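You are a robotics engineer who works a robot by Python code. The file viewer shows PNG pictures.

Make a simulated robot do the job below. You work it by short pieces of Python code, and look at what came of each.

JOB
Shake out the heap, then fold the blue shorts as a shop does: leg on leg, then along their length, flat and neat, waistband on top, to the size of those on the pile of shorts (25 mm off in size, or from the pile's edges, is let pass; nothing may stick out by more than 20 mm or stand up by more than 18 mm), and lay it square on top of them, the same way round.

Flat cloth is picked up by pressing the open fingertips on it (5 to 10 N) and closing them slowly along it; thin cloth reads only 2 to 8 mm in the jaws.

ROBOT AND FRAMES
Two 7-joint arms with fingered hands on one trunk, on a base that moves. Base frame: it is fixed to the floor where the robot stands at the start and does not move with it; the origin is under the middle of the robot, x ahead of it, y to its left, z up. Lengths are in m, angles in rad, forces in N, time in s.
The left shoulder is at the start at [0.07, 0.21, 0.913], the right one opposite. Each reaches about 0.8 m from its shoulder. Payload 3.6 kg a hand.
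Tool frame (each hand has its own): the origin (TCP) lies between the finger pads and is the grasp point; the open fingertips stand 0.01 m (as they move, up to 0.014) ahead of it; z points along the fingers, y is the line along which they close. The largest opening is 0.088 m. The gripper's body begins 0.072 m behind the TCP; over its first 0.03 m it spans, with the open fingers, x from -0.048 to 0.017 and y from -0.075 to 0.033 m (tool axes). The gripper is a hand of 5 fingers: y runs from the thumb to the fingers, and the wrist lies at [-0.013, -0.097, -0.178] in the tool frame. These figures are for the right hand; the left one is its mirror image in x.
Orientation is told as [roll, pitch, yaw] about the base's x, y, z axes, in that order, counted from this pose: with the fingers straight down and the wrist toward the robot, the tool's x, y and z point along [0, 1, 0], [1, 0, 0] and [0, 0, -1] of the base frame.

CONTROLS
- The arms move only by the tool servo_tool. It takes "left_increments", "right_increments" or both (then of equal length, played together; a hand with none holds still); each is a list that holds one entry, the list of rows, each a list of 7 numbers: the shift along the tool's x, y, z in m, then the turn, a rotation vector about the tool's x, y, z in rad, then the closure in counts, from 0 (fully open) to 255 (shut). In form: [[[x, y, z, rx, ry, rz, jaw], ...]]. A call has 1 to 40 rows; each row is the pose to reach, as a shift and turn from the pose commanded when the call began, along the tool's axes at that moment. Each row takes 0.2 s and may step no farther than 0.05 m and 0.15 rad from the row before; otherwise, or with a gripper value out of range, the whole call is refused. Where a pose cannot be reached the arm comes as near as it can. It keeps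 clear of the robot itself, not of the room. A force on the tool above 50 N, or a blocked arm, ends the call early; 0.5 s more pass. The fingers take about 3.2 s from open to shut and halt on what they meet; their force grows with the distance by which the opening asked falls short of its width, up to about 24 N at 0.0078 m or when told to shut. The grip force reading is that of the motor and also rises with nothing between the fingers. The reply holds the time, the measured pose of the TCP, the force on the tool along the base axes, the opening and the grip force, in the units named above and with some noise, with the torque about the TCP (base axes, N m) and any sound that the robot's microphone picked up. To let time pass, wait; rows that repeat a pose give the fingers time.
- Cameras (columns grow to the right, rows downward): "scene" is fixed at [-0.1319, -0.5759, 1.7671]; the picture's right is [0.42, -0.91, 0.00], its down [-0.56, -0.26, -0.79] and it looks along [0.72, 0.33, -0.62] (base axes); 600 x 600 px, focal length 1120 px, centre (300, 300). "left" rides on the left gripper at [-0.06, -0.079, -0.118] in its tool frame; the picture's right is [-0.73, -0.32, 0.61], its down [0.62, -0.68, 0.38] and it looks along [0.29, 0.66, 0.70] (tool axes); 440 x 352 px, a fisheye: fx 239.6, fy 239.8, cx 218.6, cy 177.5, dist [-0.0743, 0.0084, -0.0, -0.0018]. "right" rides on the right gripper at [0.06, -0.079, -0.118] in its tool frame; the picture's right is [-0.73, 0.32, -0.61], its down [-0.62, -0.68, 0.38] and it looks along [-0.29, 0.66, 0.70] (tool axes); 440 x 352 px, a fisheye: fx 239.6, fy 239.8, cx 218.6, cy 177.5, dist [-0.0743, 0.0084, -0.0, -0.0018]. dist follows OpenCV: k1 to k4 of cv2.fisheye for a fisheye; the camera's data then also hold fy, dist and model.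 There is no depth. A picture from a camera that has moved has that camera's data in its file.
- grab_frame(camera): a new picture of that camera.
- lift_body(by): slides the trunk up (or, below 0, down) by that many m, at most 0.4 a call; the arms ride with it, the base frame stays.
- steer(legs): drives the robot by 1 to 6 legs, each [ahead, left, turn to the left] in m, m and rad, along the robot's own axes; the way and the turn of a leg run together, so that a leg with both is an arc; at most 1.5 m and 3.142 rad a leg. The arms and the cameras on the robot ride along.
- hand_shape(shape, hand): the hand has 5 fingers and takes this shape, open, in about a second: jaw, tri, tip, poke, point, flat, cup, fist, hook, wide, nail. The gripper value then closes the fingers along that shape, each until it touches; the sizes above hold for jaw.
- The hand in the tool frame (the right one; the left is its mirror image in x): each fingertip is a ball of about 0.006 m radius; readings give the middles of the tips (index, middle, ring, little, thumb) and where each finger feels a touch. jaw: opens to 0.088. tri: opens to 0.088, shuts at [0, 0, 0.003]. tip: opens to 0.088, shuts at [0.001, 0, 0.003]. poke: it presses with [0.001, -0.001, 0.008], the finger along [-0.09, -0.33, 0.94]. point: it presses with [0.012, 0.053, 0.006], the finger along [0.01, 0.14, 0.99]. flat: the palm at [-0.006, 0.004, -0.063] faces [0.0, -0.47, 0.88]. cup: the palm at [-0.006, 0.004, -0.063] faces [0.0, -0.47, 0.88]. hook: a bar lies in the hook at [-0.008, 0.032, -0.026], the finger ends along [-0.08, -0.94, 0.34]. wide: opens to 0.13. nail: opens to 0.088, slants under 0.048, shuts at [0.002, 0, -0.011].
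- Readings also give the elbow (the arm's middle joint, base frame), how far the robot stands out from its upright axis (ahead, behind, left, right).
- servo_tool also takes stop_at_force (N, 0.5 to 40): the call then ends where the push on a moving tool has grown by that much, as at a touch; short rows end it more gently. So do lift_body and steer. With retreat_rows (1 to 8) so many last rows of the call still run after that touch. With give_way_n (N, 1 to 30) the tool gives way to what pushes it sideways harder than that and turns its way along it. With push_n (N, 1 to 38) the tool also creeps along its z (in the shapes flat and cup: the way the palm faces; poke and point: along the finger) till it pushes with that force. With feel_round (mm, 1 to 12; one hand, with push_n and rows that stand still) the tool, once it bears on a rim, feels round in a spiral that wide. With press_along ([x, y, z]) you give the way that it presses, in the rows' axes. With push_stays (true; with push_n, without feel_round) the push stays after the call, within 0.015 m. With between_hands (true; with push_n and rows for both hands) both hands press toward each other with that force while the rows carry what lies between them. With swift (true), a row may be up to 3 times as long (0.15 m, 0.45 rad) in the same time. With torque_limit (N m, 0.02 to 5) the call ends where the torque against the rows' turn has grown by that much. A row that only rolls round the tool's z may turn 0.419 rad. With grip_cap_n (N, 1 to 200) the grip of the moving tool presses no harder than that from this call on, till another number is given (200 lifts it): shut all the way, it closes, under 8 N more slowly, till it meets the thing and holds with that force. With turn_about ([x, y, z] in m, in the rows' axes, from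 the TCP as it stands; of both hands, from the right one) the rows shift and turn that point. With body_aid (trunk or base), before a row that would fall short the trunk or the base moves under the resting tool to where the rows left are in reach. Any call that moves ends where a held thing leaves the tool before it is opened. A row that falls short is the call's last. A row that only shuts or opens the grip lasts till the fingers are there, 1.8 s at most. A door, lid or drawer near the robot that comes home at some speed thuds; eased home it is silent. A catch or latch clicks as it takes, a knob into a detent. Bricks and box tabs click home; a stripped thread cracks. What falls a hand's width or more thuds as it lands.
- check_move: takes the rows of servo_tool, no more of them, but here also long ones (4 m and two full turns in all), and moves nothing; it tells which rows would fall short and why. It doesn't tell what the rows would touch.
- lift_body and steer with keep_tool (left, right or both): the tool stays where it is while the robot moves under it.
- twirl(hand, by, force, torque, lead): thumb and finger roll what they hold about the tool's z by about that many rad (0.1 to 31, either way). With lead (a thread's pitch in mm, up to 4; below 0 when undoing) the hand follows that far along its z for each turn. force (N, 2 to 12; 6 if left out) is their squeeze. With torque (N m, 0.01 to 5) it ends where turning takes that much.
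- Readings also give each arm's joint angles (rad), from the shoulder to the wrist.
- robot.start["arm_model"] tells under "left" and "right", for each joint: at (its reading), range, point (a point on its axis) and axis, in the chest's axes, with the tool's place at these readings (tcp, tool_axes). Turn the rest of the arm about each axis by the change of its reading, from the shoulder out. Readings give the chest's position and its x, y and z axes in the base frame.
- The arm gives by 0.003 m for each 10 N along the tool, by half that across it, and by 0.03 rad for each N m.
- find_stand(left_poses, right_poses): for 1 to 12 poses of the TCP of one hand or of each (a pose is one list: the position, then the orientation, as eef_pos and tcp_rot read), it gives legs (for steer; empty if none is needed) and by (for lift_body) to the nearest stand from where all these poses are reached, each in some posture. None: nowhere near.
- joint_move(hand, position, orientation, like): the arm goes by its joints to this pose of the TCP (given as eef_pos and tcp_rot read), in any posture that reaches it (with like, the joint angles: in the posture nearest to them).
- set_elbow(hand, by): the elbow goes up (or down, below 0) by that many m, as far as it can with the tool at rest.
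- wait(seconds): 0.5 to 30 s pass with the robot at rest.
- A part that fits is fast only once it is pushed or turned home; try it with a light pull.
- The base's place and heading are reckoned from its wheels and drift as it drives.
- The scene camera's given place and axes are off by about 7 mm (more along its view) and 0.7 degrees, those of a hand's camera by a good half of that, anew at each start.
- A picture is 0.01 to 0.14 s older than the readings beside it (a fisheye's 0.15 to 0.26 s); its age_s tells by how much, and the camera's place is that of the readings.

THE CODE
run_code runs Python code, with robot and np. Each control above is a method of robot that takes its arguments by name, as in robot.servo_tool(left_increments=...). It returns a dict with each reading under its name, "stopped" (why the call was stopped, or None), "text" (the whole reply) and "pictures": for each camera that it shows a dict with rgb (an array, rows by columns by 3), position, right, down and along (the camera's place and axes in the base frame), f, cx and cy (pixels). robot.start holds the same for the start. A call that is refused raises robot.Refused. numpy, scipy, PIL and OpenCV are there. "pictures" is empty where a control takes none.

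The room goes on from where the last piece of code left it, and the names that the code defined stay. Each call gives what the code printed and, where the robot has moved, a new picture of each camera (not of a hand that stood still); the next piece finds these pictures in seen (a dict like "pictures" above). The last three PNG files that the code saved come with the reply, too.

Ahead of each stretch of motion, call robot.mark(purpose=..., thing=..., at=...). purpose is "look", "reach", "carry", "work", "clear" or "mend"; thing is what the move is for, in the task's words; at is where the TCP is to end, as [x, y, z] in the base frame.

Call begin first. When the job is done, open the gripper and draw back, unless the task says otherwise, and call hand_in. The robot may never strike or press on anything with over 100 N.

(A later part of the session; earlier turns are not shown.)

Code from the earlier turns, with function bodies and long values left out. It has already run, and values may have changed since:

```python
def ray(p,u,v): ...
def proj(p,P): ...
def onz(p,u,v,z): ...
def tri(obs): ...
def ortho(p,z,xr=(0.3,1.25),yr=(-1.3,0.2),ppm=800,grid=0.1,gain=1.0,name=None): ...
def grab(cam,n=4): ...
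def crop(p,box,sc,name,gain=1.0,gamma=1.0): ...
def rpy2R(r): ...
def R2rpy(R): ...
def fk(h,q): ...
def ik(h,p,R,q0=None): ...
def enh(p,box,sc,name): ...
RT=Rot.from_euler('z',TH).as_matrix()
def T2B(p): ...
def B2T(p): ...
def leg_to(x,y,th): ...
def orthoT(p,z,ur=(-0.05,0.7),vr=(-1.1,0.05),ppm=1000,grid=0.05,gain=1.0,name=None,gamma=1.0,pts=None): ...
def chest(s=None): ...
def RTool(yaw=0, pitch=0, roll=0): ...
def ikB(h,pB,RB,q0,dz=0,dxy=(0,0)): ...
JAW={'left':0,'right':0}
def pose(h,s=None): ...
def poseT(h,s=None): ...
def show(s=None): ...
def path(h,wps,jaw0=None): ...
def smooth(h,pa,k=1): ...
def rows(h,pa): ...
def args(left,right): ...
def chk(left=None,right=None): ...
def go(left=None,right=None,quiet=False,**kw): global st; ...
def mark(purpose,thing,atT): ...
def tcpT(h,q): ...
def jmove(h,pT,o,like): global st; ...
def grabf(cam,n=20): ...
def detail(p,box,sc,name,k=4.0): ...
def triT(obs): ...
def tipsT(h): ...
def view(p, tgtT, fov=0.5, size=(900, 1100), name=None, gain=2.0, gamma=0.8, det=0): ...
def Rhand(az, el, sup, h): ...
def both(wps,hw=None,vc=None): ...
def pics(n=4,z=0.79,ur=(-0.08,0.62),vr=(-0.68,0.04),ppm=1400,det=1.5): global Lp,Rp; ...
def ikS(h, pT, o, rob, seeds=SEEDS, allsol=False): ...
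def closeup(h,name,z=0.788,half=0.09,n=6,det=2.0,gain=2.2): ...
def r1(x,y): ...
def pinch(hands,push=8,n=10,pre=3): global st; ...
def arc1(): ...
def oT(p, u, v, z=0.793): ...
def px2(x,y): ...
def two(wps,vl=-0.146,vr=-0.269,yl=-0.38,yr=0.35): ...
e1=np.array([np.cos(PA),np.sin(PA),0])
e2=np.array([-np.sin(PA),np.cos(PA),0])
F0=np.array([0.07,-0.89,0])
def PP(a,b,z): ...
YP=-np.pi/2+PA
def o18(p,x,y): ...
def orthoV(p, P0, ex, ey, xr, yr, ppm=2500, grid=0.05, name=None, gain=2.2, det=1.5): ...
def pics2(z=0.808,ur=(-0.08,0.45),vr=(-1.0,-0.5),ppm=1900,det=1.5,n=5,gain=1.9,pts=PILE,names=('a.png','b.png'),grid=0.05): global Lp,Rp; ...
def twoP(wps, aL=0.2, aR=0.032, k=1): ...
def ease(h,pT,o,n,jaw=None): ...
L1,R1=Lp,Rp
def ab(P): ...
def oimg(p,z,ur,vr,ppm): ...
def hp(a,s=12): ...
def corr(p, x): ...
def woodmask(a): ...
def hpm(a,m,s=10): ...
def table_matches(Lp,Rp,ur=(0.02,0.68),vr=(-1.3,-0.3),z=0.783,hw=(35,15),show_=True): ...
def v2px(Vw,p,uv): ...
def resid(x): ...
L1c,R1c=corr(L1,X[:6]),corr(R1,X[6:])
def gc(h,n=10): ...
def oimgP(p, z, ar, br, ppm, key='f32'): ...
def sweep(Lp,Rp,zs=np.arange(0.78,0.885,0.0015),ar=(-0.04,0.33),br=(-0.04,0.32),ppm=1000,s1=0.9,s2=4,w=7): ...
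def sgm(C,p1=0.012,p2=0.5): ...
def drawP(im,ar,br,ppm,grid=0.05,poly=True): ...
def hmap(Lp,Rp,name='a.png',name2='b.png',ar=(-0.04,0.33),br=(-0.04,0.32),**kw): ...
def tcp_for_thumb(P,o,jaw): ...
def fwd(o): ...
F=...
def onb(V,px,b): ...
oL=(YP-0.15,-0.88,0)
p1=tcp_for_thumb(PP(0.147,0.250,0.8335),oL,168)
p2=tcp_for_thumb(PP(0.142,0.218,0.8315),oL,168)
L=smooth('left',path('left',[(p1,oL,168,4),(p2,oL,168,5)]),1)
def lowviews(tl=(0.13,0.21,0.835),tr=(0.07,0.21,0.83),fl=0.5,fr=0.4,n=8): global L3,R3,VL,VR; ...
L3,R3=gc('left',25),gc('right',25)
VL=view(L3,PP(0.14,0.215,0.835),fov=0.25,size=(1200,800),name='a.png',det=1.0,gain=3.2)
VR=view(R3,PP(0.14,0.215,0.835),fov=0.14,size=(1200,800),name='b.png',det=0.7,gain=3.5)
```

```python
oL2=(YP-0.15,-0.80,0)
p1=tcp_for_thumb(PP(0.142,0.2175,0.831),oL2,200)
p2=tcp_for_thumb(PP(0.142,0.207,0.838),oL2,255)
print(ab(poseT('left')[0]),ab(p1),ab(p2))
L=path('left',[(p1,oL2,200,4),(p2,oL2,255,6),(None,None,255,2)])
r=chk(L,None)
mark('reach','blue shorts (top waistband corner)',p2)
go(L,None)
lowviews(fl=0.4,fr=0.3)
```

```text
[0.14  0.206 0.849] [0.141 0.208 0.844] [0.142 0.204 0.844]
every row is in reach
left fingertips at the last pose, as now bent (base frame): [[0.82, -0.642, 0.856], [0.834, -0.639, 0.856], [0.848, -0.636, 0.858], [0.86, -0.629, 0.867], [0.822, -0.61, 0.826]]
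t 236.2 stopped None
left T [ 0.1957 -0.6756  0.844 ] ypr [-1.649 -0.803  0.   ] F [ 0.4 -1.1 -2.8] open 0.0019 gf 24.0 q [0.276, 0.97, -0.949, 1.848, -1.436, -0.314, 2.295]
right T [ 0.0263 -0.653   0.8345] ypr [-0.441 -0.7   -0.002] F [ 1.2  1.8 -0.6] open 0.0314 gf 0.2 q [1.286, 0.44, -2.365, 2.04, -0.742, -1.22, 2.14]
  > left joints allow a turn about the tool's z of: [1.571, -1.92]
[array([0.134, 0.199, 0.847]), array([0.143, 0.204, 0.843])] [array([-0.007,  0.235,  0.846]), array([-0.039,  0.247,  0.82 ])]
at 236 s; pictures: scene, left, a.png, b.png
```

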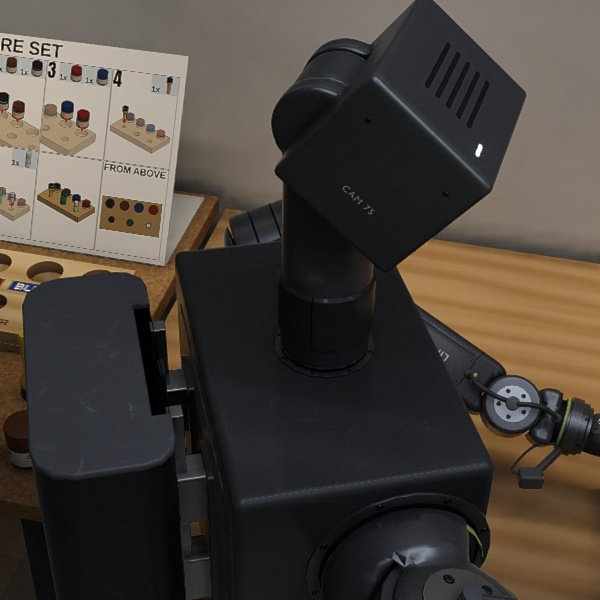

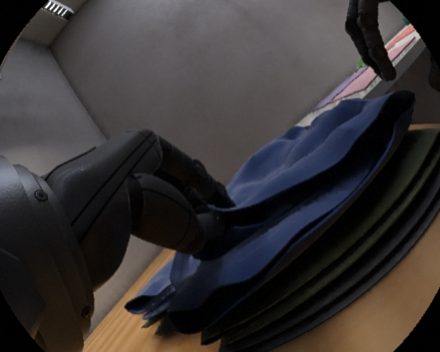

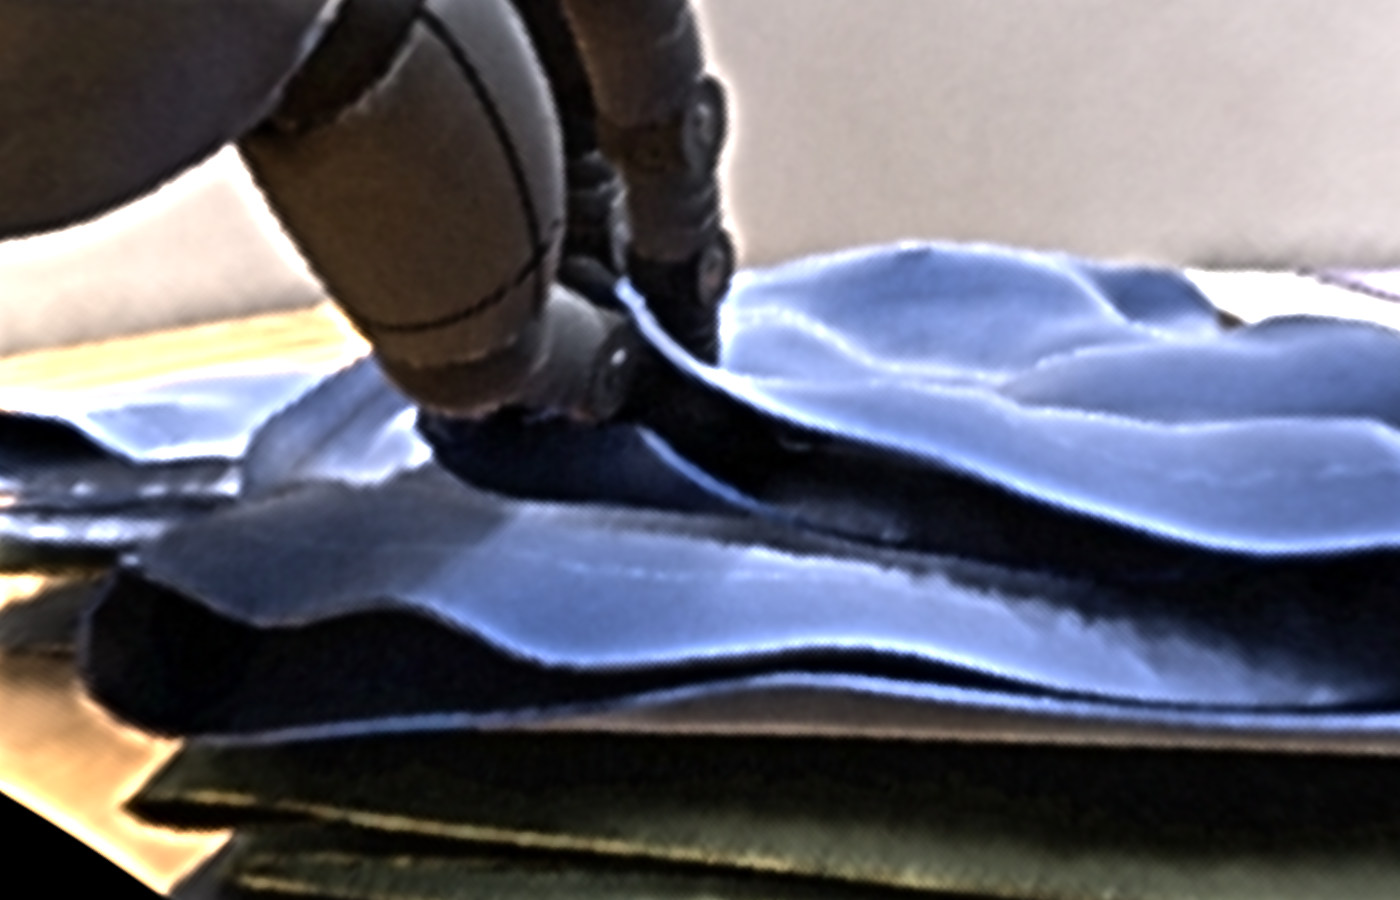

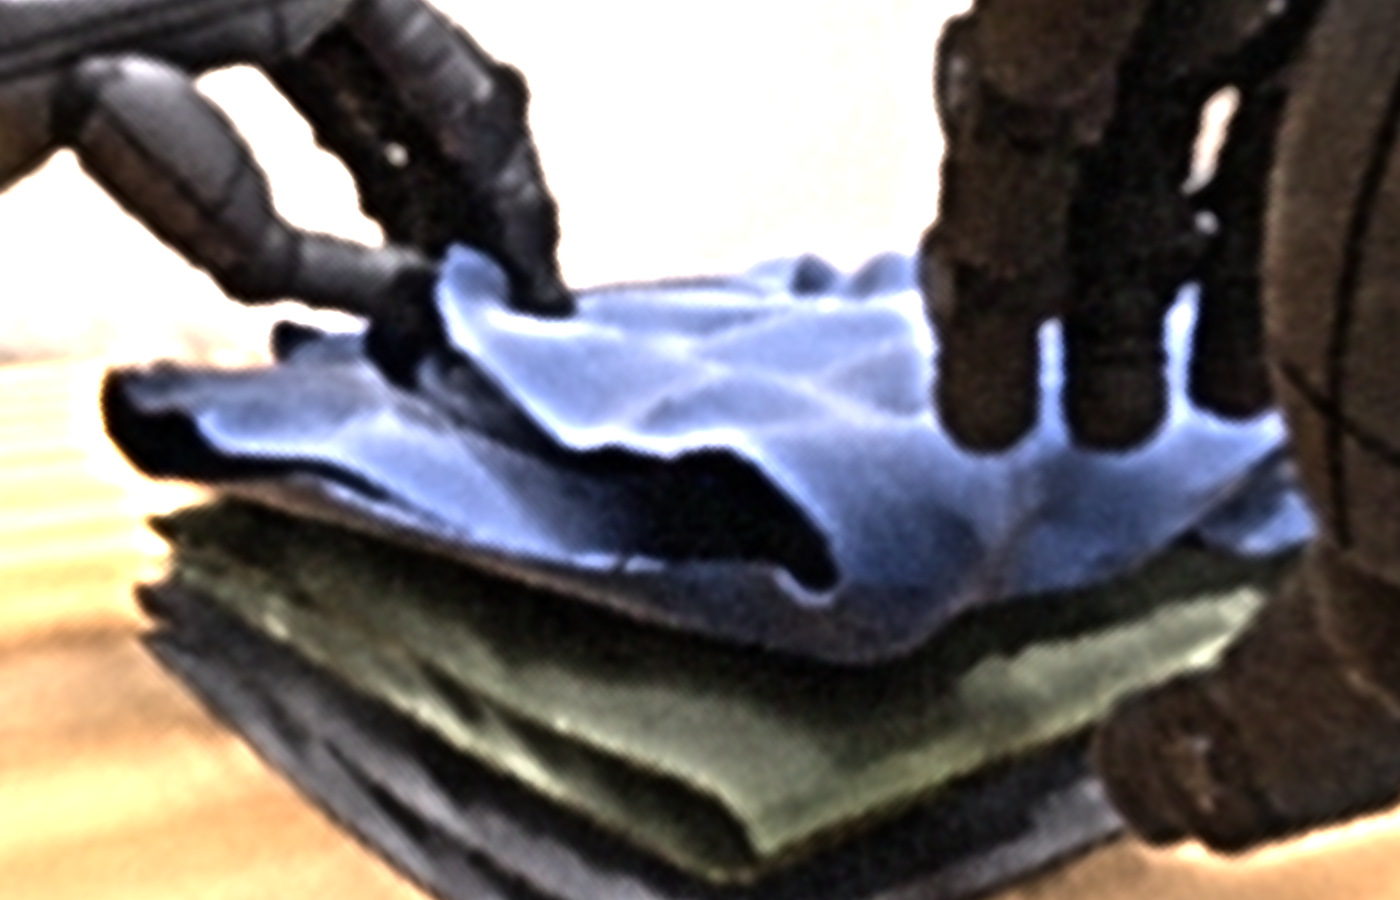

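```python
p1=PP(0.152,0.222,0.849); p2=PP(0.160,0.247,0.846)
L=smooth('left',path('left',[(p1,None,255,4),(p2,None,255,6)]),1)
r=chk(L,None)
mark('work','blue shorts (top waistband corner)',p2)
go(L,None)
lowviews(fl=0.5,fr=0.35)
```

```text
every row is in reach
left fingertips at the last pose, as now bent (base frame): [[0.825, -0.585, 0.847], [0.84, -0.584, 0.849], [0.853, -0.577, 0.846], [0.865, -0.569, 0.855], [0.832, -0.577, 0.845]]
t 238.7 stopped None
left T [ 0.2107 -0.6322  0.8456] ypr [-1.649 -0.803  0.   ] F [ 0.4 -2.6 -2.9] open 0.0 gf 24.1 q [0.192, 1.108, -0.948, 1.918, -1.609, -0.393, 2.501]
right T [ 0.0263 -0.653   0.8345] ypr [-0.441 -0.7   -0.002] F [ 1.1  1.8 -0.8] open 0.0314 gf 0.1 q [1.286, 0.44, -2.365, 2.039, -0.742, -1.22, 2.142]
  > left joints allow a turn about the tool's z of: [1.571, -1.745]
[array([0.154, 0.241, 0.846]), array([0.162, 0.247, 0.845])] [array([-0.007,  0.235,  0.846]), array([-0.039,  0.247,  0.82 ])]
at 239 s; pictures: scene, left, a.png, b.png
```

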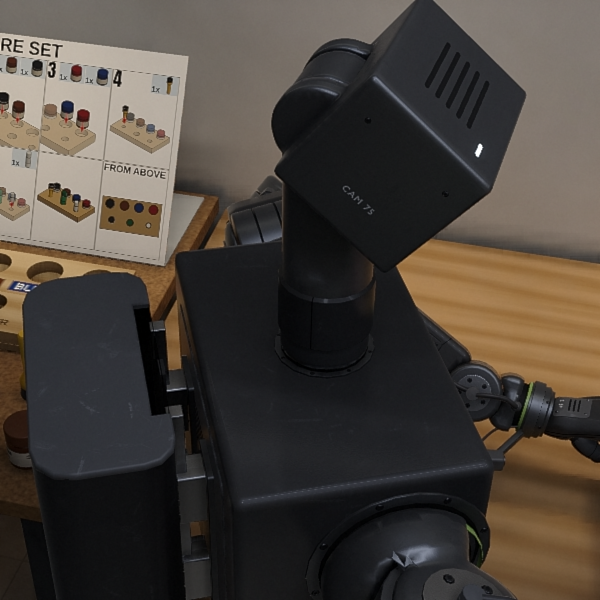

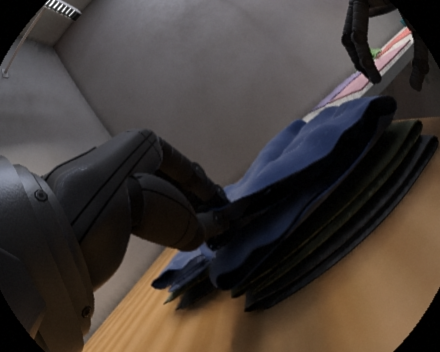

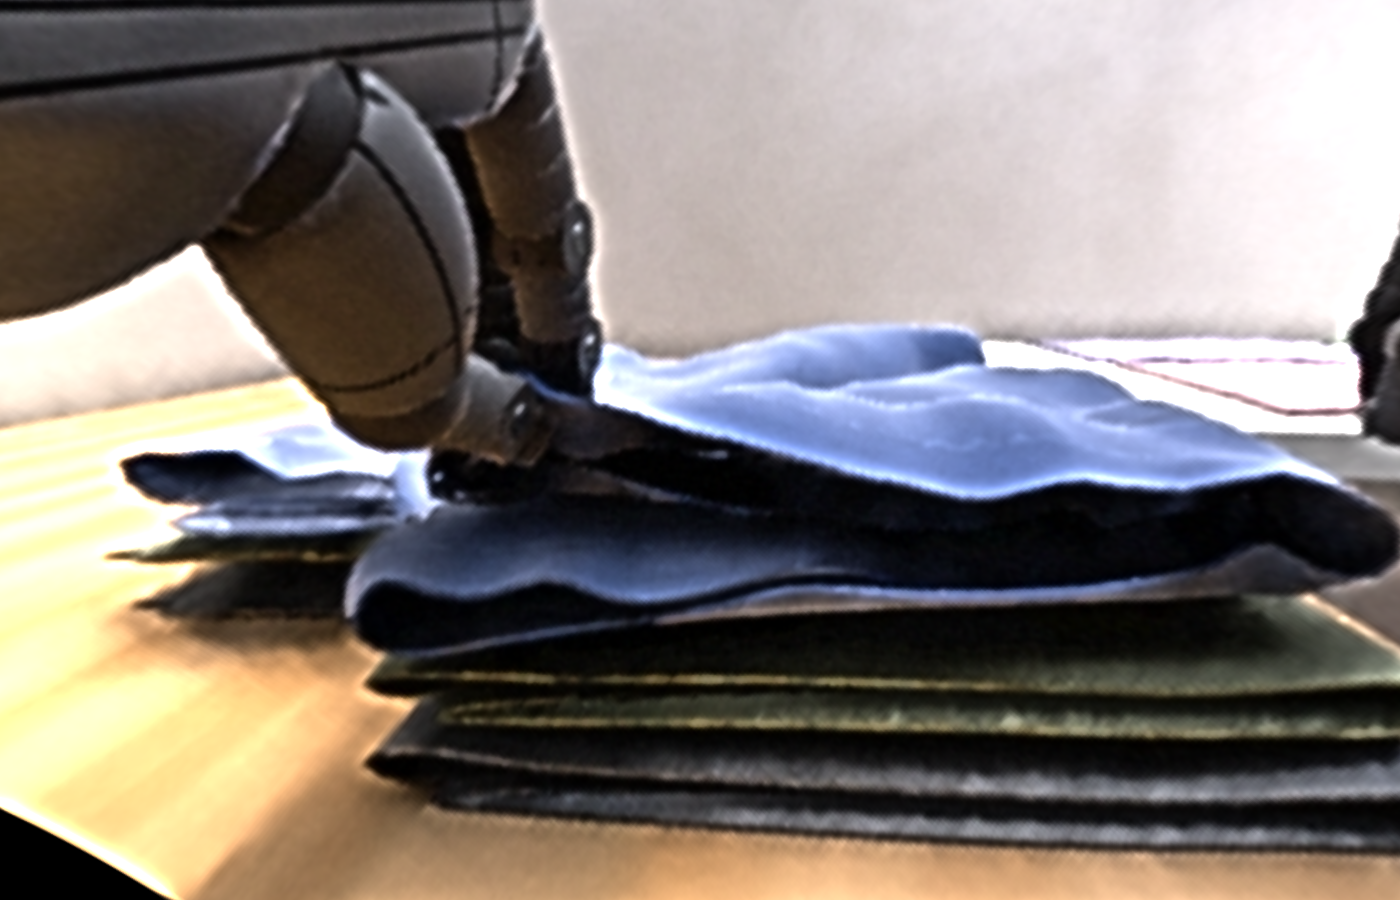

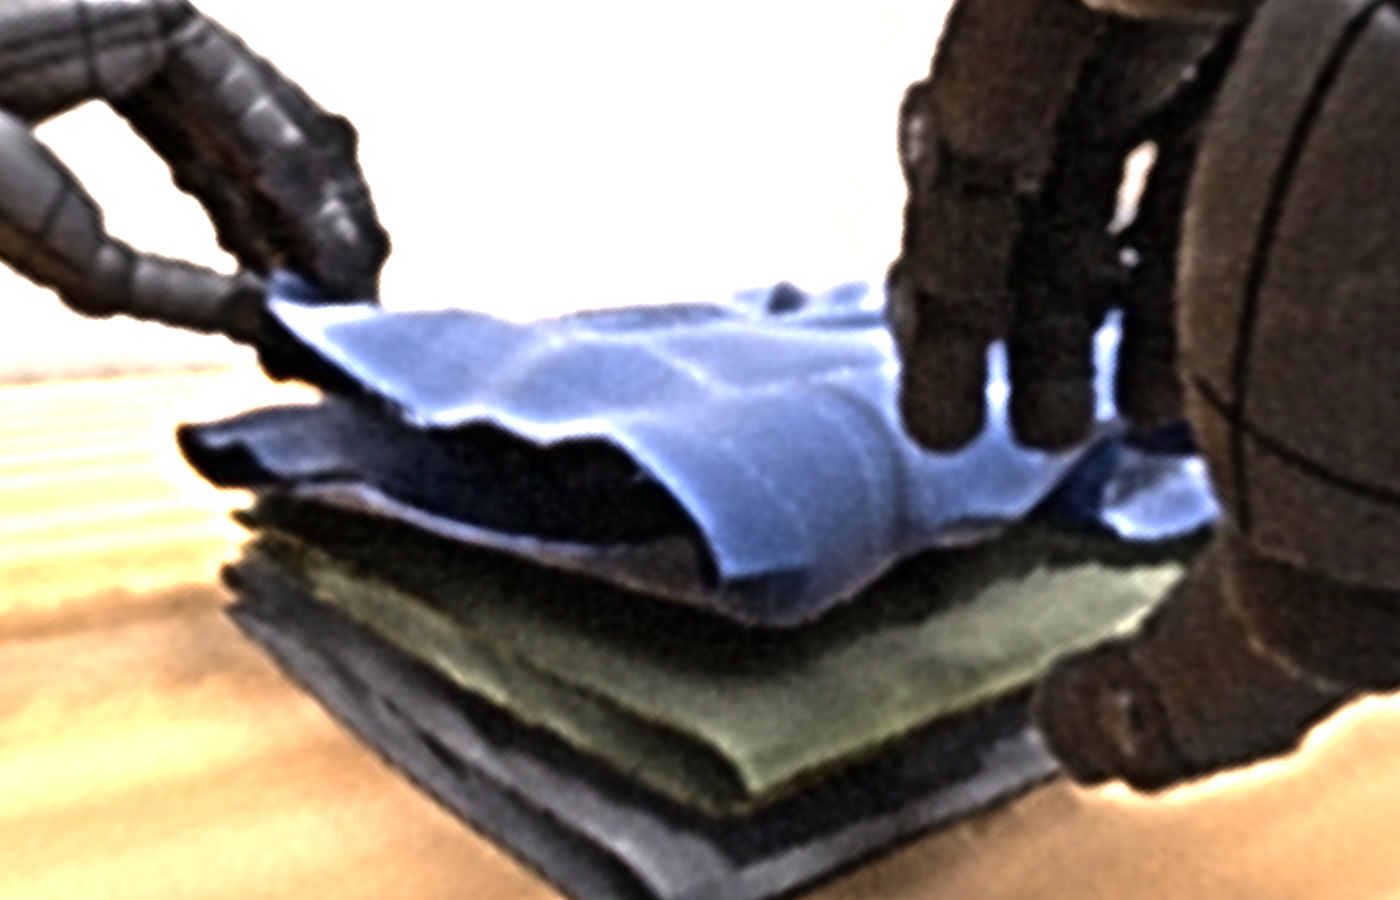

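```python
F={'loop top':((1278,476),(605,436)),'loop out':((1396,540),(722,578)),'low corner':((362,592),(183,428)),'edge at pinch':((540,385),(272,297)),'dip':((975,497),(420,425)),'green far':((368,683),(236,516)),'bottom hump':((1265,548),(690,537))}
for k,(a,b) in F.items():
    P,e=triT([(VL,*a),(VR,*b)]); print(k,ab(P),np.round(e,4))
for k,px,b in (('fold top',(860,325),0.04),('fold near',(950,328),0.03),('fold left',(612,345),0.03),('bump',(1020,368),0.15),('ridge',(780,382),0.16),('hem top',(170,455),0.185)):
    print(k,onb(VL,px,b))
```

```text
loop top [0.031 0.259 0.842] [0.0013 0.0013]
loop out [0.007 0.257 0.829] [0.0006 0.0006]
low corner [0.183 0.272 0.824] [0.0017 0.0017]
edge at pinch [0.155 0.259 0.856] [0.0005 0.0005]
dip [0.081 0.262 0.838] [0.0007 0.0007]
green far [0.189 0.259 0.801] [0.0011 0.0011]
bottom hump [0.025 0.249 0.827] [0.0017 0.0017]
fold top [0.07  0.04  0.857]
fold near [0.029 0.03  0.856]
fold left [0.178 0.03  0.848]
bump [0.038 0.15  0.849]
ridge [0.109 0.16  0.846]
hem top [0.276 0.185 0.827]
at 239 s; pictures: none, as the robot has not moved
```

```python
oL3=(YP-0.15,-0.85,0)
p1=PP(0.161,0.2495,0.838)
p2=tcp_for_thumb(PP(0.161,0.255,0.8335),oL3,195)
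p3=tcp_for_thumb(PP(0.165,0.285,0.838),oL3,170)
p4=tcp_for_thumb(PP(0.17,0.305,0.86),oL3,170)
print(ab(p2),ab(p3))
L=path('left',[(p1,oL3,255,3),(p2,oL3,195,5),(p3,oL3,170,4),(p4,oL3,170,2)])
r=chk(L,None)
mark('clear','blue shorts (top waistband corner)',p4)
go(L,None)
lowviews(fl=0.45,fr=0.35)
```

```text
[0.16  0.246 0.847] [0.163 0.273 0.855]
every row is in reach
left fingertips at the last pose, as now bent (base frame): [[0.821, -0.538, 0.878], [0.835, -0.538, 0.88], [0.848, -0.528, 0.876], [0.861, -0.521, 0.885], [0.827, -0.53, 0.876]]
t 242.0 stopped None
left T [ 0.2157 -0.5851  0.8773] ypr [-1.639 -0.845 -0.   ] F [ 0.9 -1.3 -3.5] open 0.03 gf 0.0 q [0.087, 1.302, -0.942, 2.07, -1.646, -0.552, 2.578]
right T [ 0.0265 -0.6529  0.8345] ypr [-0.441 -0.7   -0.002] F [ 1.2  1.7 -0.7] open 0.0314 gf 0.0 q [1.286, 0.44, -2.365, 2.039, -0.742, -1.22, 2.142]
  > left joints allow a turn about the tool's z of: [0.524, -1.745]
[array([0.162, 0.279, 0.89 ]), array([0.17 , 0.305, 0.861])] [array([-0.007,  0.235,  0.846]), array([-0.039,  0.247,  0.82 ])]
at 242 s; pictures: scene, left, a.png, b.png
```

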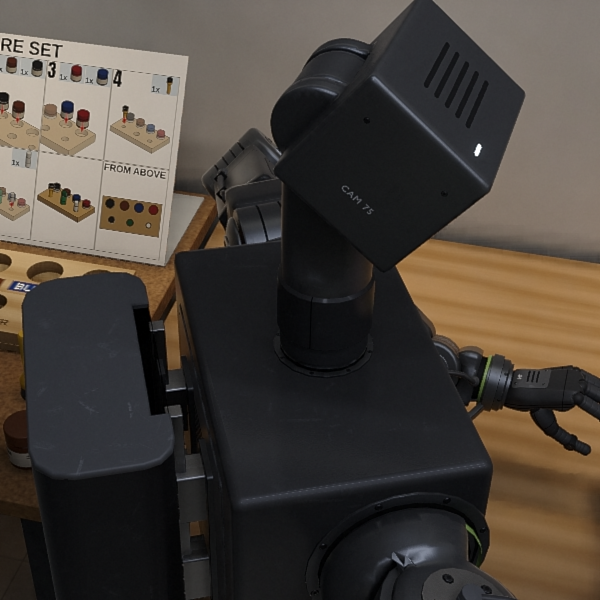

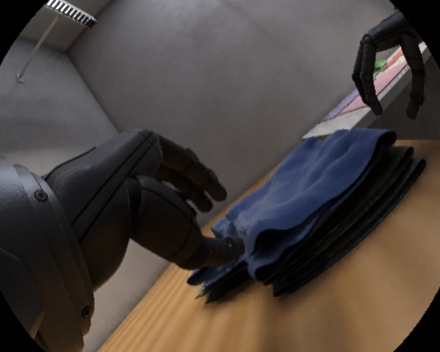

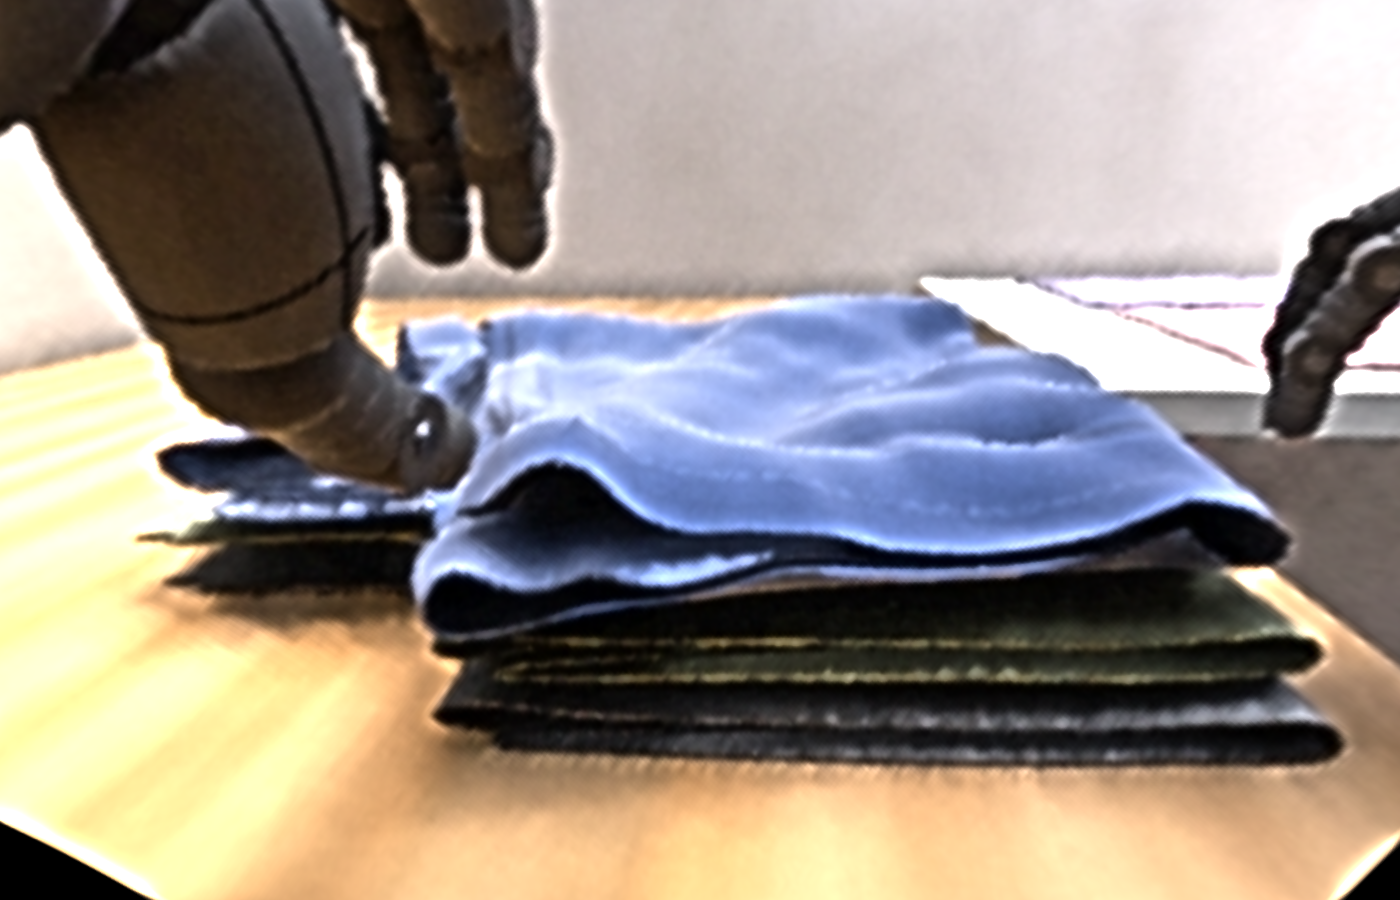

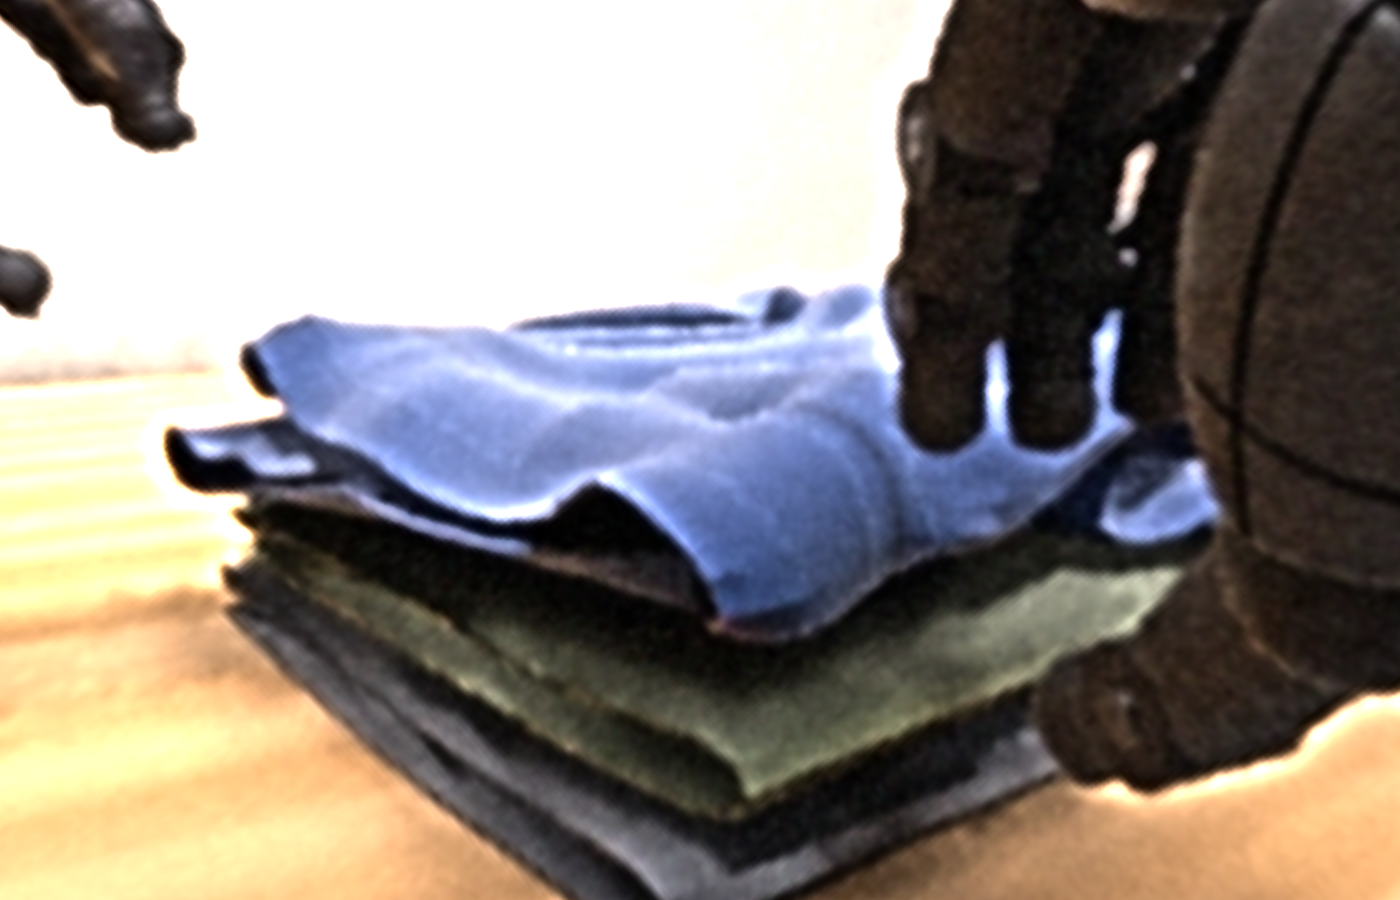

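```python
V1=view(L1,PP(0.15,0.15,0.82),fov=0.62,size=(1200,1000))
px=v2px(V1,L1,(860,158))
P,e=triT([(L1c,*px),(VL,920,280)]); print('white table corner',P,e)
F={'loop top':((1195,503),(600,478)),'loop out':((1290,548),(712,620)),'low corner':((432,585),(170,432)),'hump':((555,462),(250,347)),'hump top':((578,420),(310,318))}
for k,(a,b) in F.items():
    P,e=triT([(VL,*a),(VR,*b)]); print(k,ab(P),np.round(e,4))
for k,px,b in (('fold top',(850,297),0.04),('fold near',(935,299),0.03),('fold left',(550,311),0.03),('fold far',(420,322),0.03),('bump',(990,348),0.15),('hem top',(215,441),0.185)):
    print(k,onb(VL,px,b))
```

```text
white table corner [ 0.0949 -0.8168  0.879 ] [0.0172, 0.0172]
loop top [0.027 0.262 0.838] [0.0005 0.0005]
loop out [0.005 0.26  0.826] [0.0015 0.0015]
low corner [0.183 0.274 0.825] [0.0006 0.0006]
hump [0.159 0.263 0.846] [0.0002 0.0002]
hump top [0.156 0.25  0.852] [0.0003 0.0003]
fold top [0.067 0.04  0.859]
fold near [0.028 0.03  0.857]
fold left [0.198 0.03  0.852]
fold far [0.257 0.03  0.847]
bump [0.038 0.15  0.853]
hem top [0.271 0.185 0.831]
at 242 s; pictures: none, as the robot has not moved
```

```python
mark('reach','blue shorts (fold edge, to smooth it)',PP(-0.095,0.02,0.80))
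st=robot.hand_shape(shape='flat',hand='right'); JAW['right']=0
print(st['right_fingertips'],st['stopped'])
PALM={'right':np.array([-0.006,0.004,-0.063]),'left':np.array([0.006,0.004,-0.063])}
def tcp_for(h,P,o,pt=None):
    R=RT.T@RTool(*o); return np.array(P)-R@(PALM[h] if pt is None else np.array(pt))
oR=(YP+1.45,-0.45,0)
pR=tcp_for('right',PP(-0.115,0.025,0.868),oR); print(ab(pR))
R=ease('right',pR,oR,10)
r=chk(None,R)
```

```text
[[0.0087, 0.0778, -0.0157], [-0.0089, 0.0873, -0.0134], [-0.0271, 0.0792, -0.0179], [-0.0445, 0.0596, -0.0257], [0.0391, 0.0453, -0.039]] None
[-0.091  0.028  0.81 ]
every row is in reach
right fingertips at the last pose, as now bent (base frame): [[0.705, -0.837, 0.857], [0.718, -0.853, 0.859], [0.713, -0.872, 0.859], [0.693, -0.893, 0.857], [0.663, -0.814, 0.863]]
at 243 s; pictures: scene, right
```

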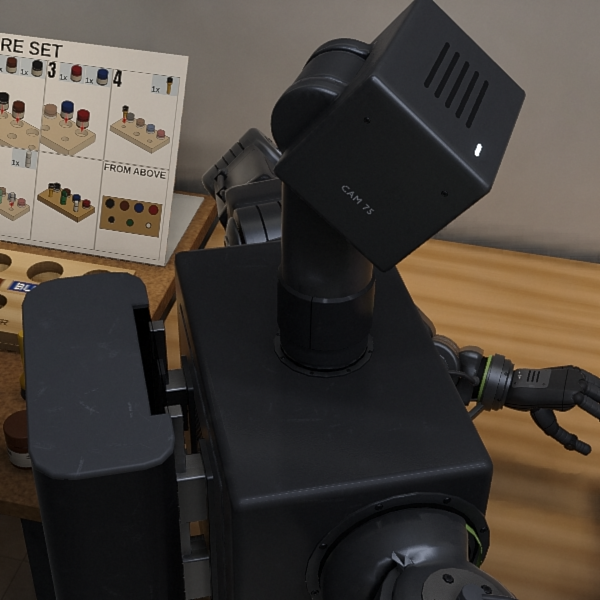

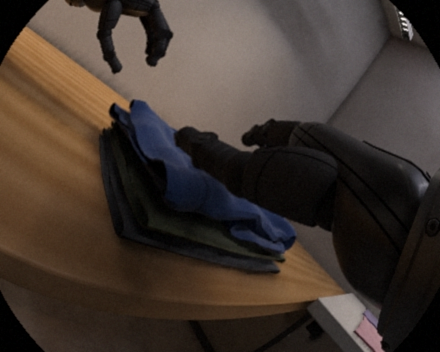

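```python
R3=gc('right',25)
VR=view(R3,PP(0.01,0.10,0.825),fov=0.25,size=(1500,800),name='a.png',det=1.0,gain=3.0)
```

```text
at 243 s; pictures: a.png
```

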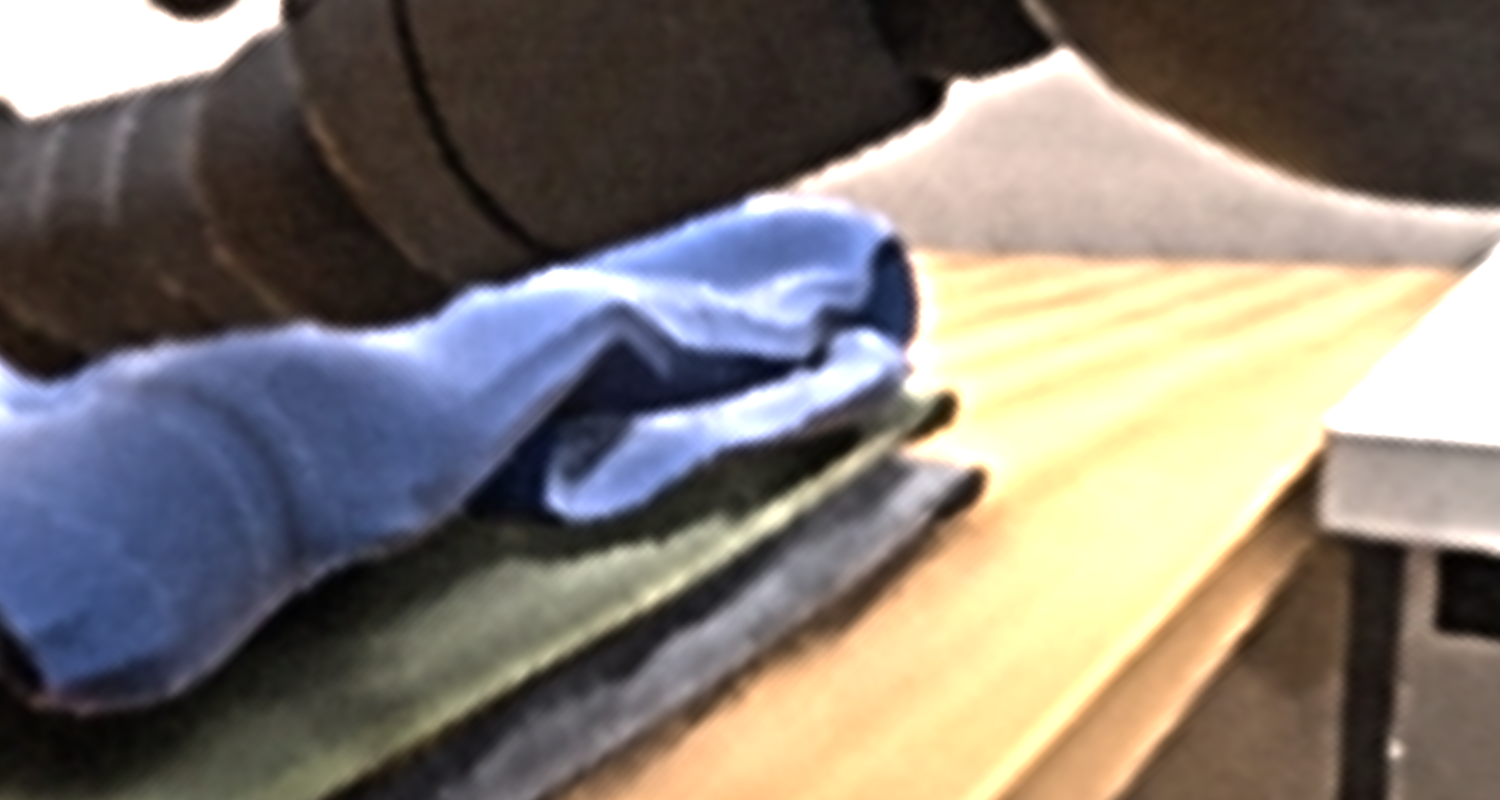

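```python
pR=tcp_for('right',PP(-0.085,0.03,0.875),oR)
R=smooth('right',path('right',[(0.5*(pR+poseT('right')[0])+[0,0,0.012],(YP+1.25,-0.57,0),0,5),(pR,oR,0,5)]),1)
r=chk(None,R)
mark('reach','blue shorts (fold edge, to smooth it)',pR)
go(None,R)
R3=gc('right',20)
VR=view(R3,PP(0.02,0.10,0.825),fov=0.36,size=(1600,800),name='a.png',det=1.0,gain=2.6)
print(ab(B2T(R3['position'])),[ab(t) for t in tipsT('right')])
```

```text
every row is in reach
right fingertips at the last pose, as now bent (base frame): [[0.733, -0.824, 0.864], [0.746, -0.841, 0.866], [0.741, -0.86, 0.866], [0.721, -0.881, 0.864], [0.691, -0.801, 0.87]]
t 246.1 stopped None
left T [ 0.2155 -0.5852  0.8776] ypr [-1.64  -0.845  0.002] F [ 1.  -1.6 -3.3] open 0.03 gf 0.1 q [0.087, 1.306, -0.941, 2.073, -1.644, -0.552, 2.576]
right T [ 0.0066 -0.8617  0.8162] ypr [-0.045 -0.45   0.005] F [ 1.1  1.2 -0.5] open 0.0 gf 0.1 q [0.906, 0.644, -1.306, 1.246, -0.913, 0.463, 1.85]
  > right joints allow a turn about the tool's z of: [0.349, -1.047]
[-0.169  0.104  0.886] [array([0.004, 0.035, 0.87 ]), array([0.011, 0.015, 0.87 ]), array([ 0.   , -0.001,  0.87 ]), array([-0.022, -0.019,  0.871]), array([-0.032,  0.064,  0.872])]
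at 246 s; pictures: scene, right, a.png
```

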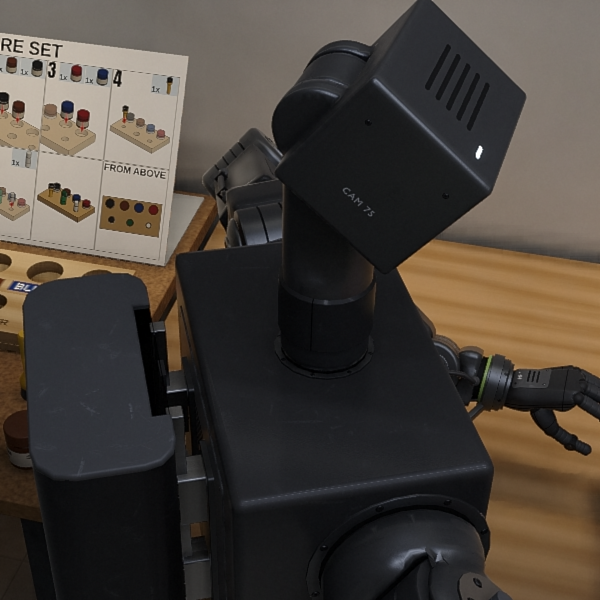

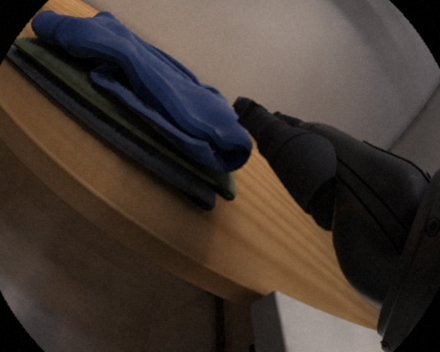

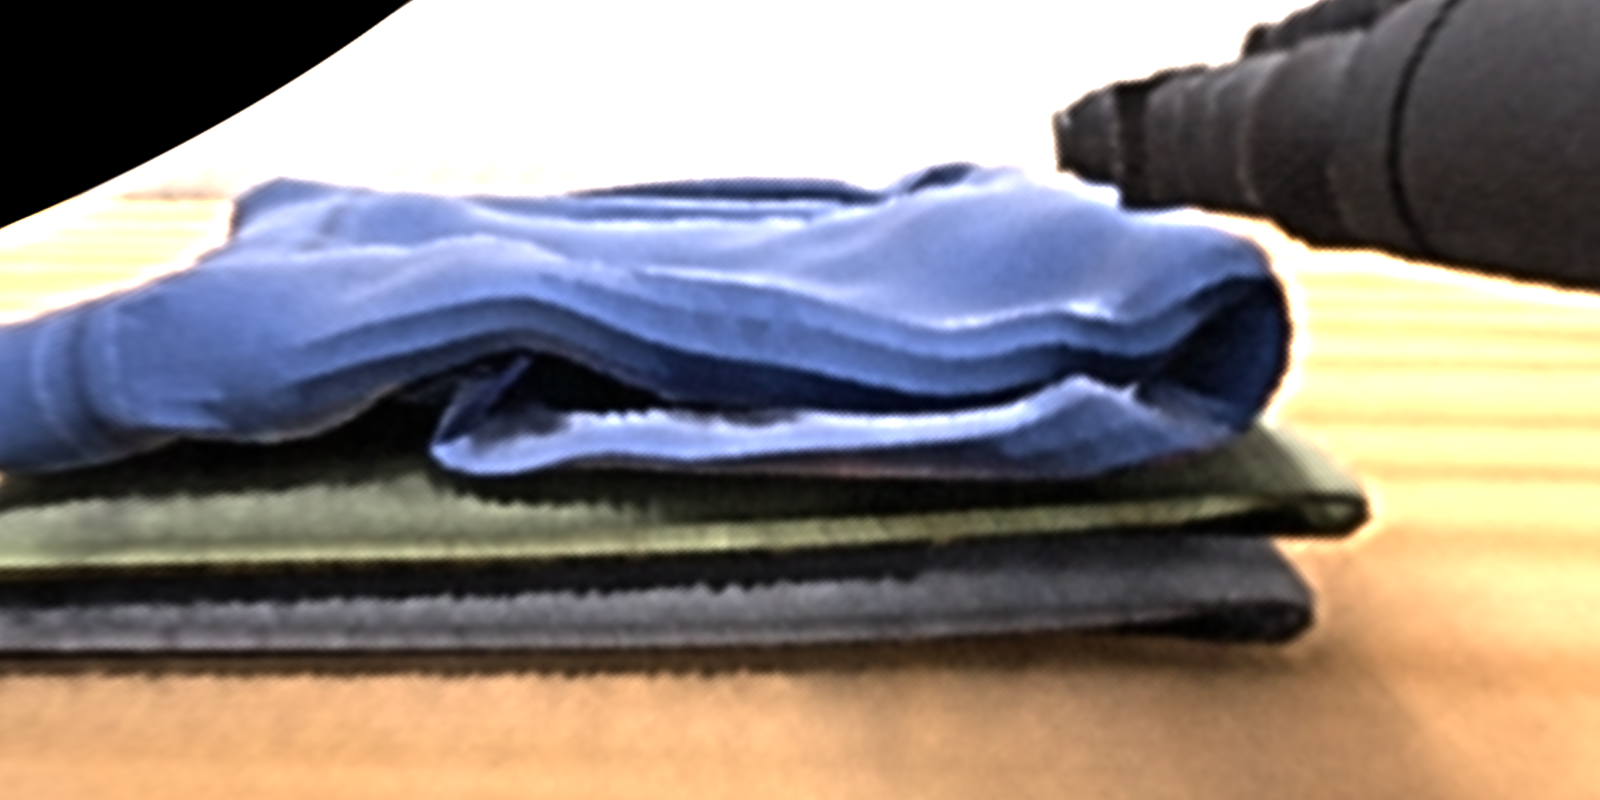

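```python
def ona(V,px,a):
    o,d=ray(V,*px); o=B2T(o); d=RT.T@d; t=(a-(o-F0)@e1)/(d@e1); return ab(o+t*d)
for k,px,a in (('green fold',(1368,510),0.005),('black fold',(1312,610),0.0),('loop tip',(1292,335),0.018),('loop top',(1245,275),0.018),('loop bottom',(1240,430),0.018),('hem corner',(432,452),0.0),('hem up',(527,358),0.025),('arch under',(520,345),0.012),('arch top',(480,235),0.04),('fold top',(1010,170),0.07),('green near edge',(800,535),0.002),('leg bottom',(1050,478),0.0),('low top',(930,325),0.03),('leg peak',(1080,377),0.008)):
    print(k,ona(VR,px,a))
VR2=view(R3,PP(0.015,0.15,0.825),fov=0.16,size=(1400,800),name='a.png',det=1.0,gain=5.0)
VR3=view(R3,PP(0.015,0.04,0.825),fov=0.16,size=(1400,800),name='b.png',det=1.0,gain=4.5)
```

```text
green fold [ 0.005 -0.002  0.808]
black fold [-0.     0.008  0.791]
loop tip [0.018 0.01  0.838]
loop top [0.018 0.02  0.849]
loop bottom [0.018 0.017 0.819]
hem corner [0.    0.162 0.823]
hem up [0.025 0.151 0.832]
arch under [0.012 0.149 0.838]
arch top [0.04  0.162 0.853]
fold top [0.07  0.052 0.862]
green near edge [0.002 0.1   0.806]
leg bottom [0.    0.057 0.817]
low top [0.03  0.075 0.837]
leg peak [0.008 0.051 0.833]
at 246 s; pictures: a.png, b.png
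```

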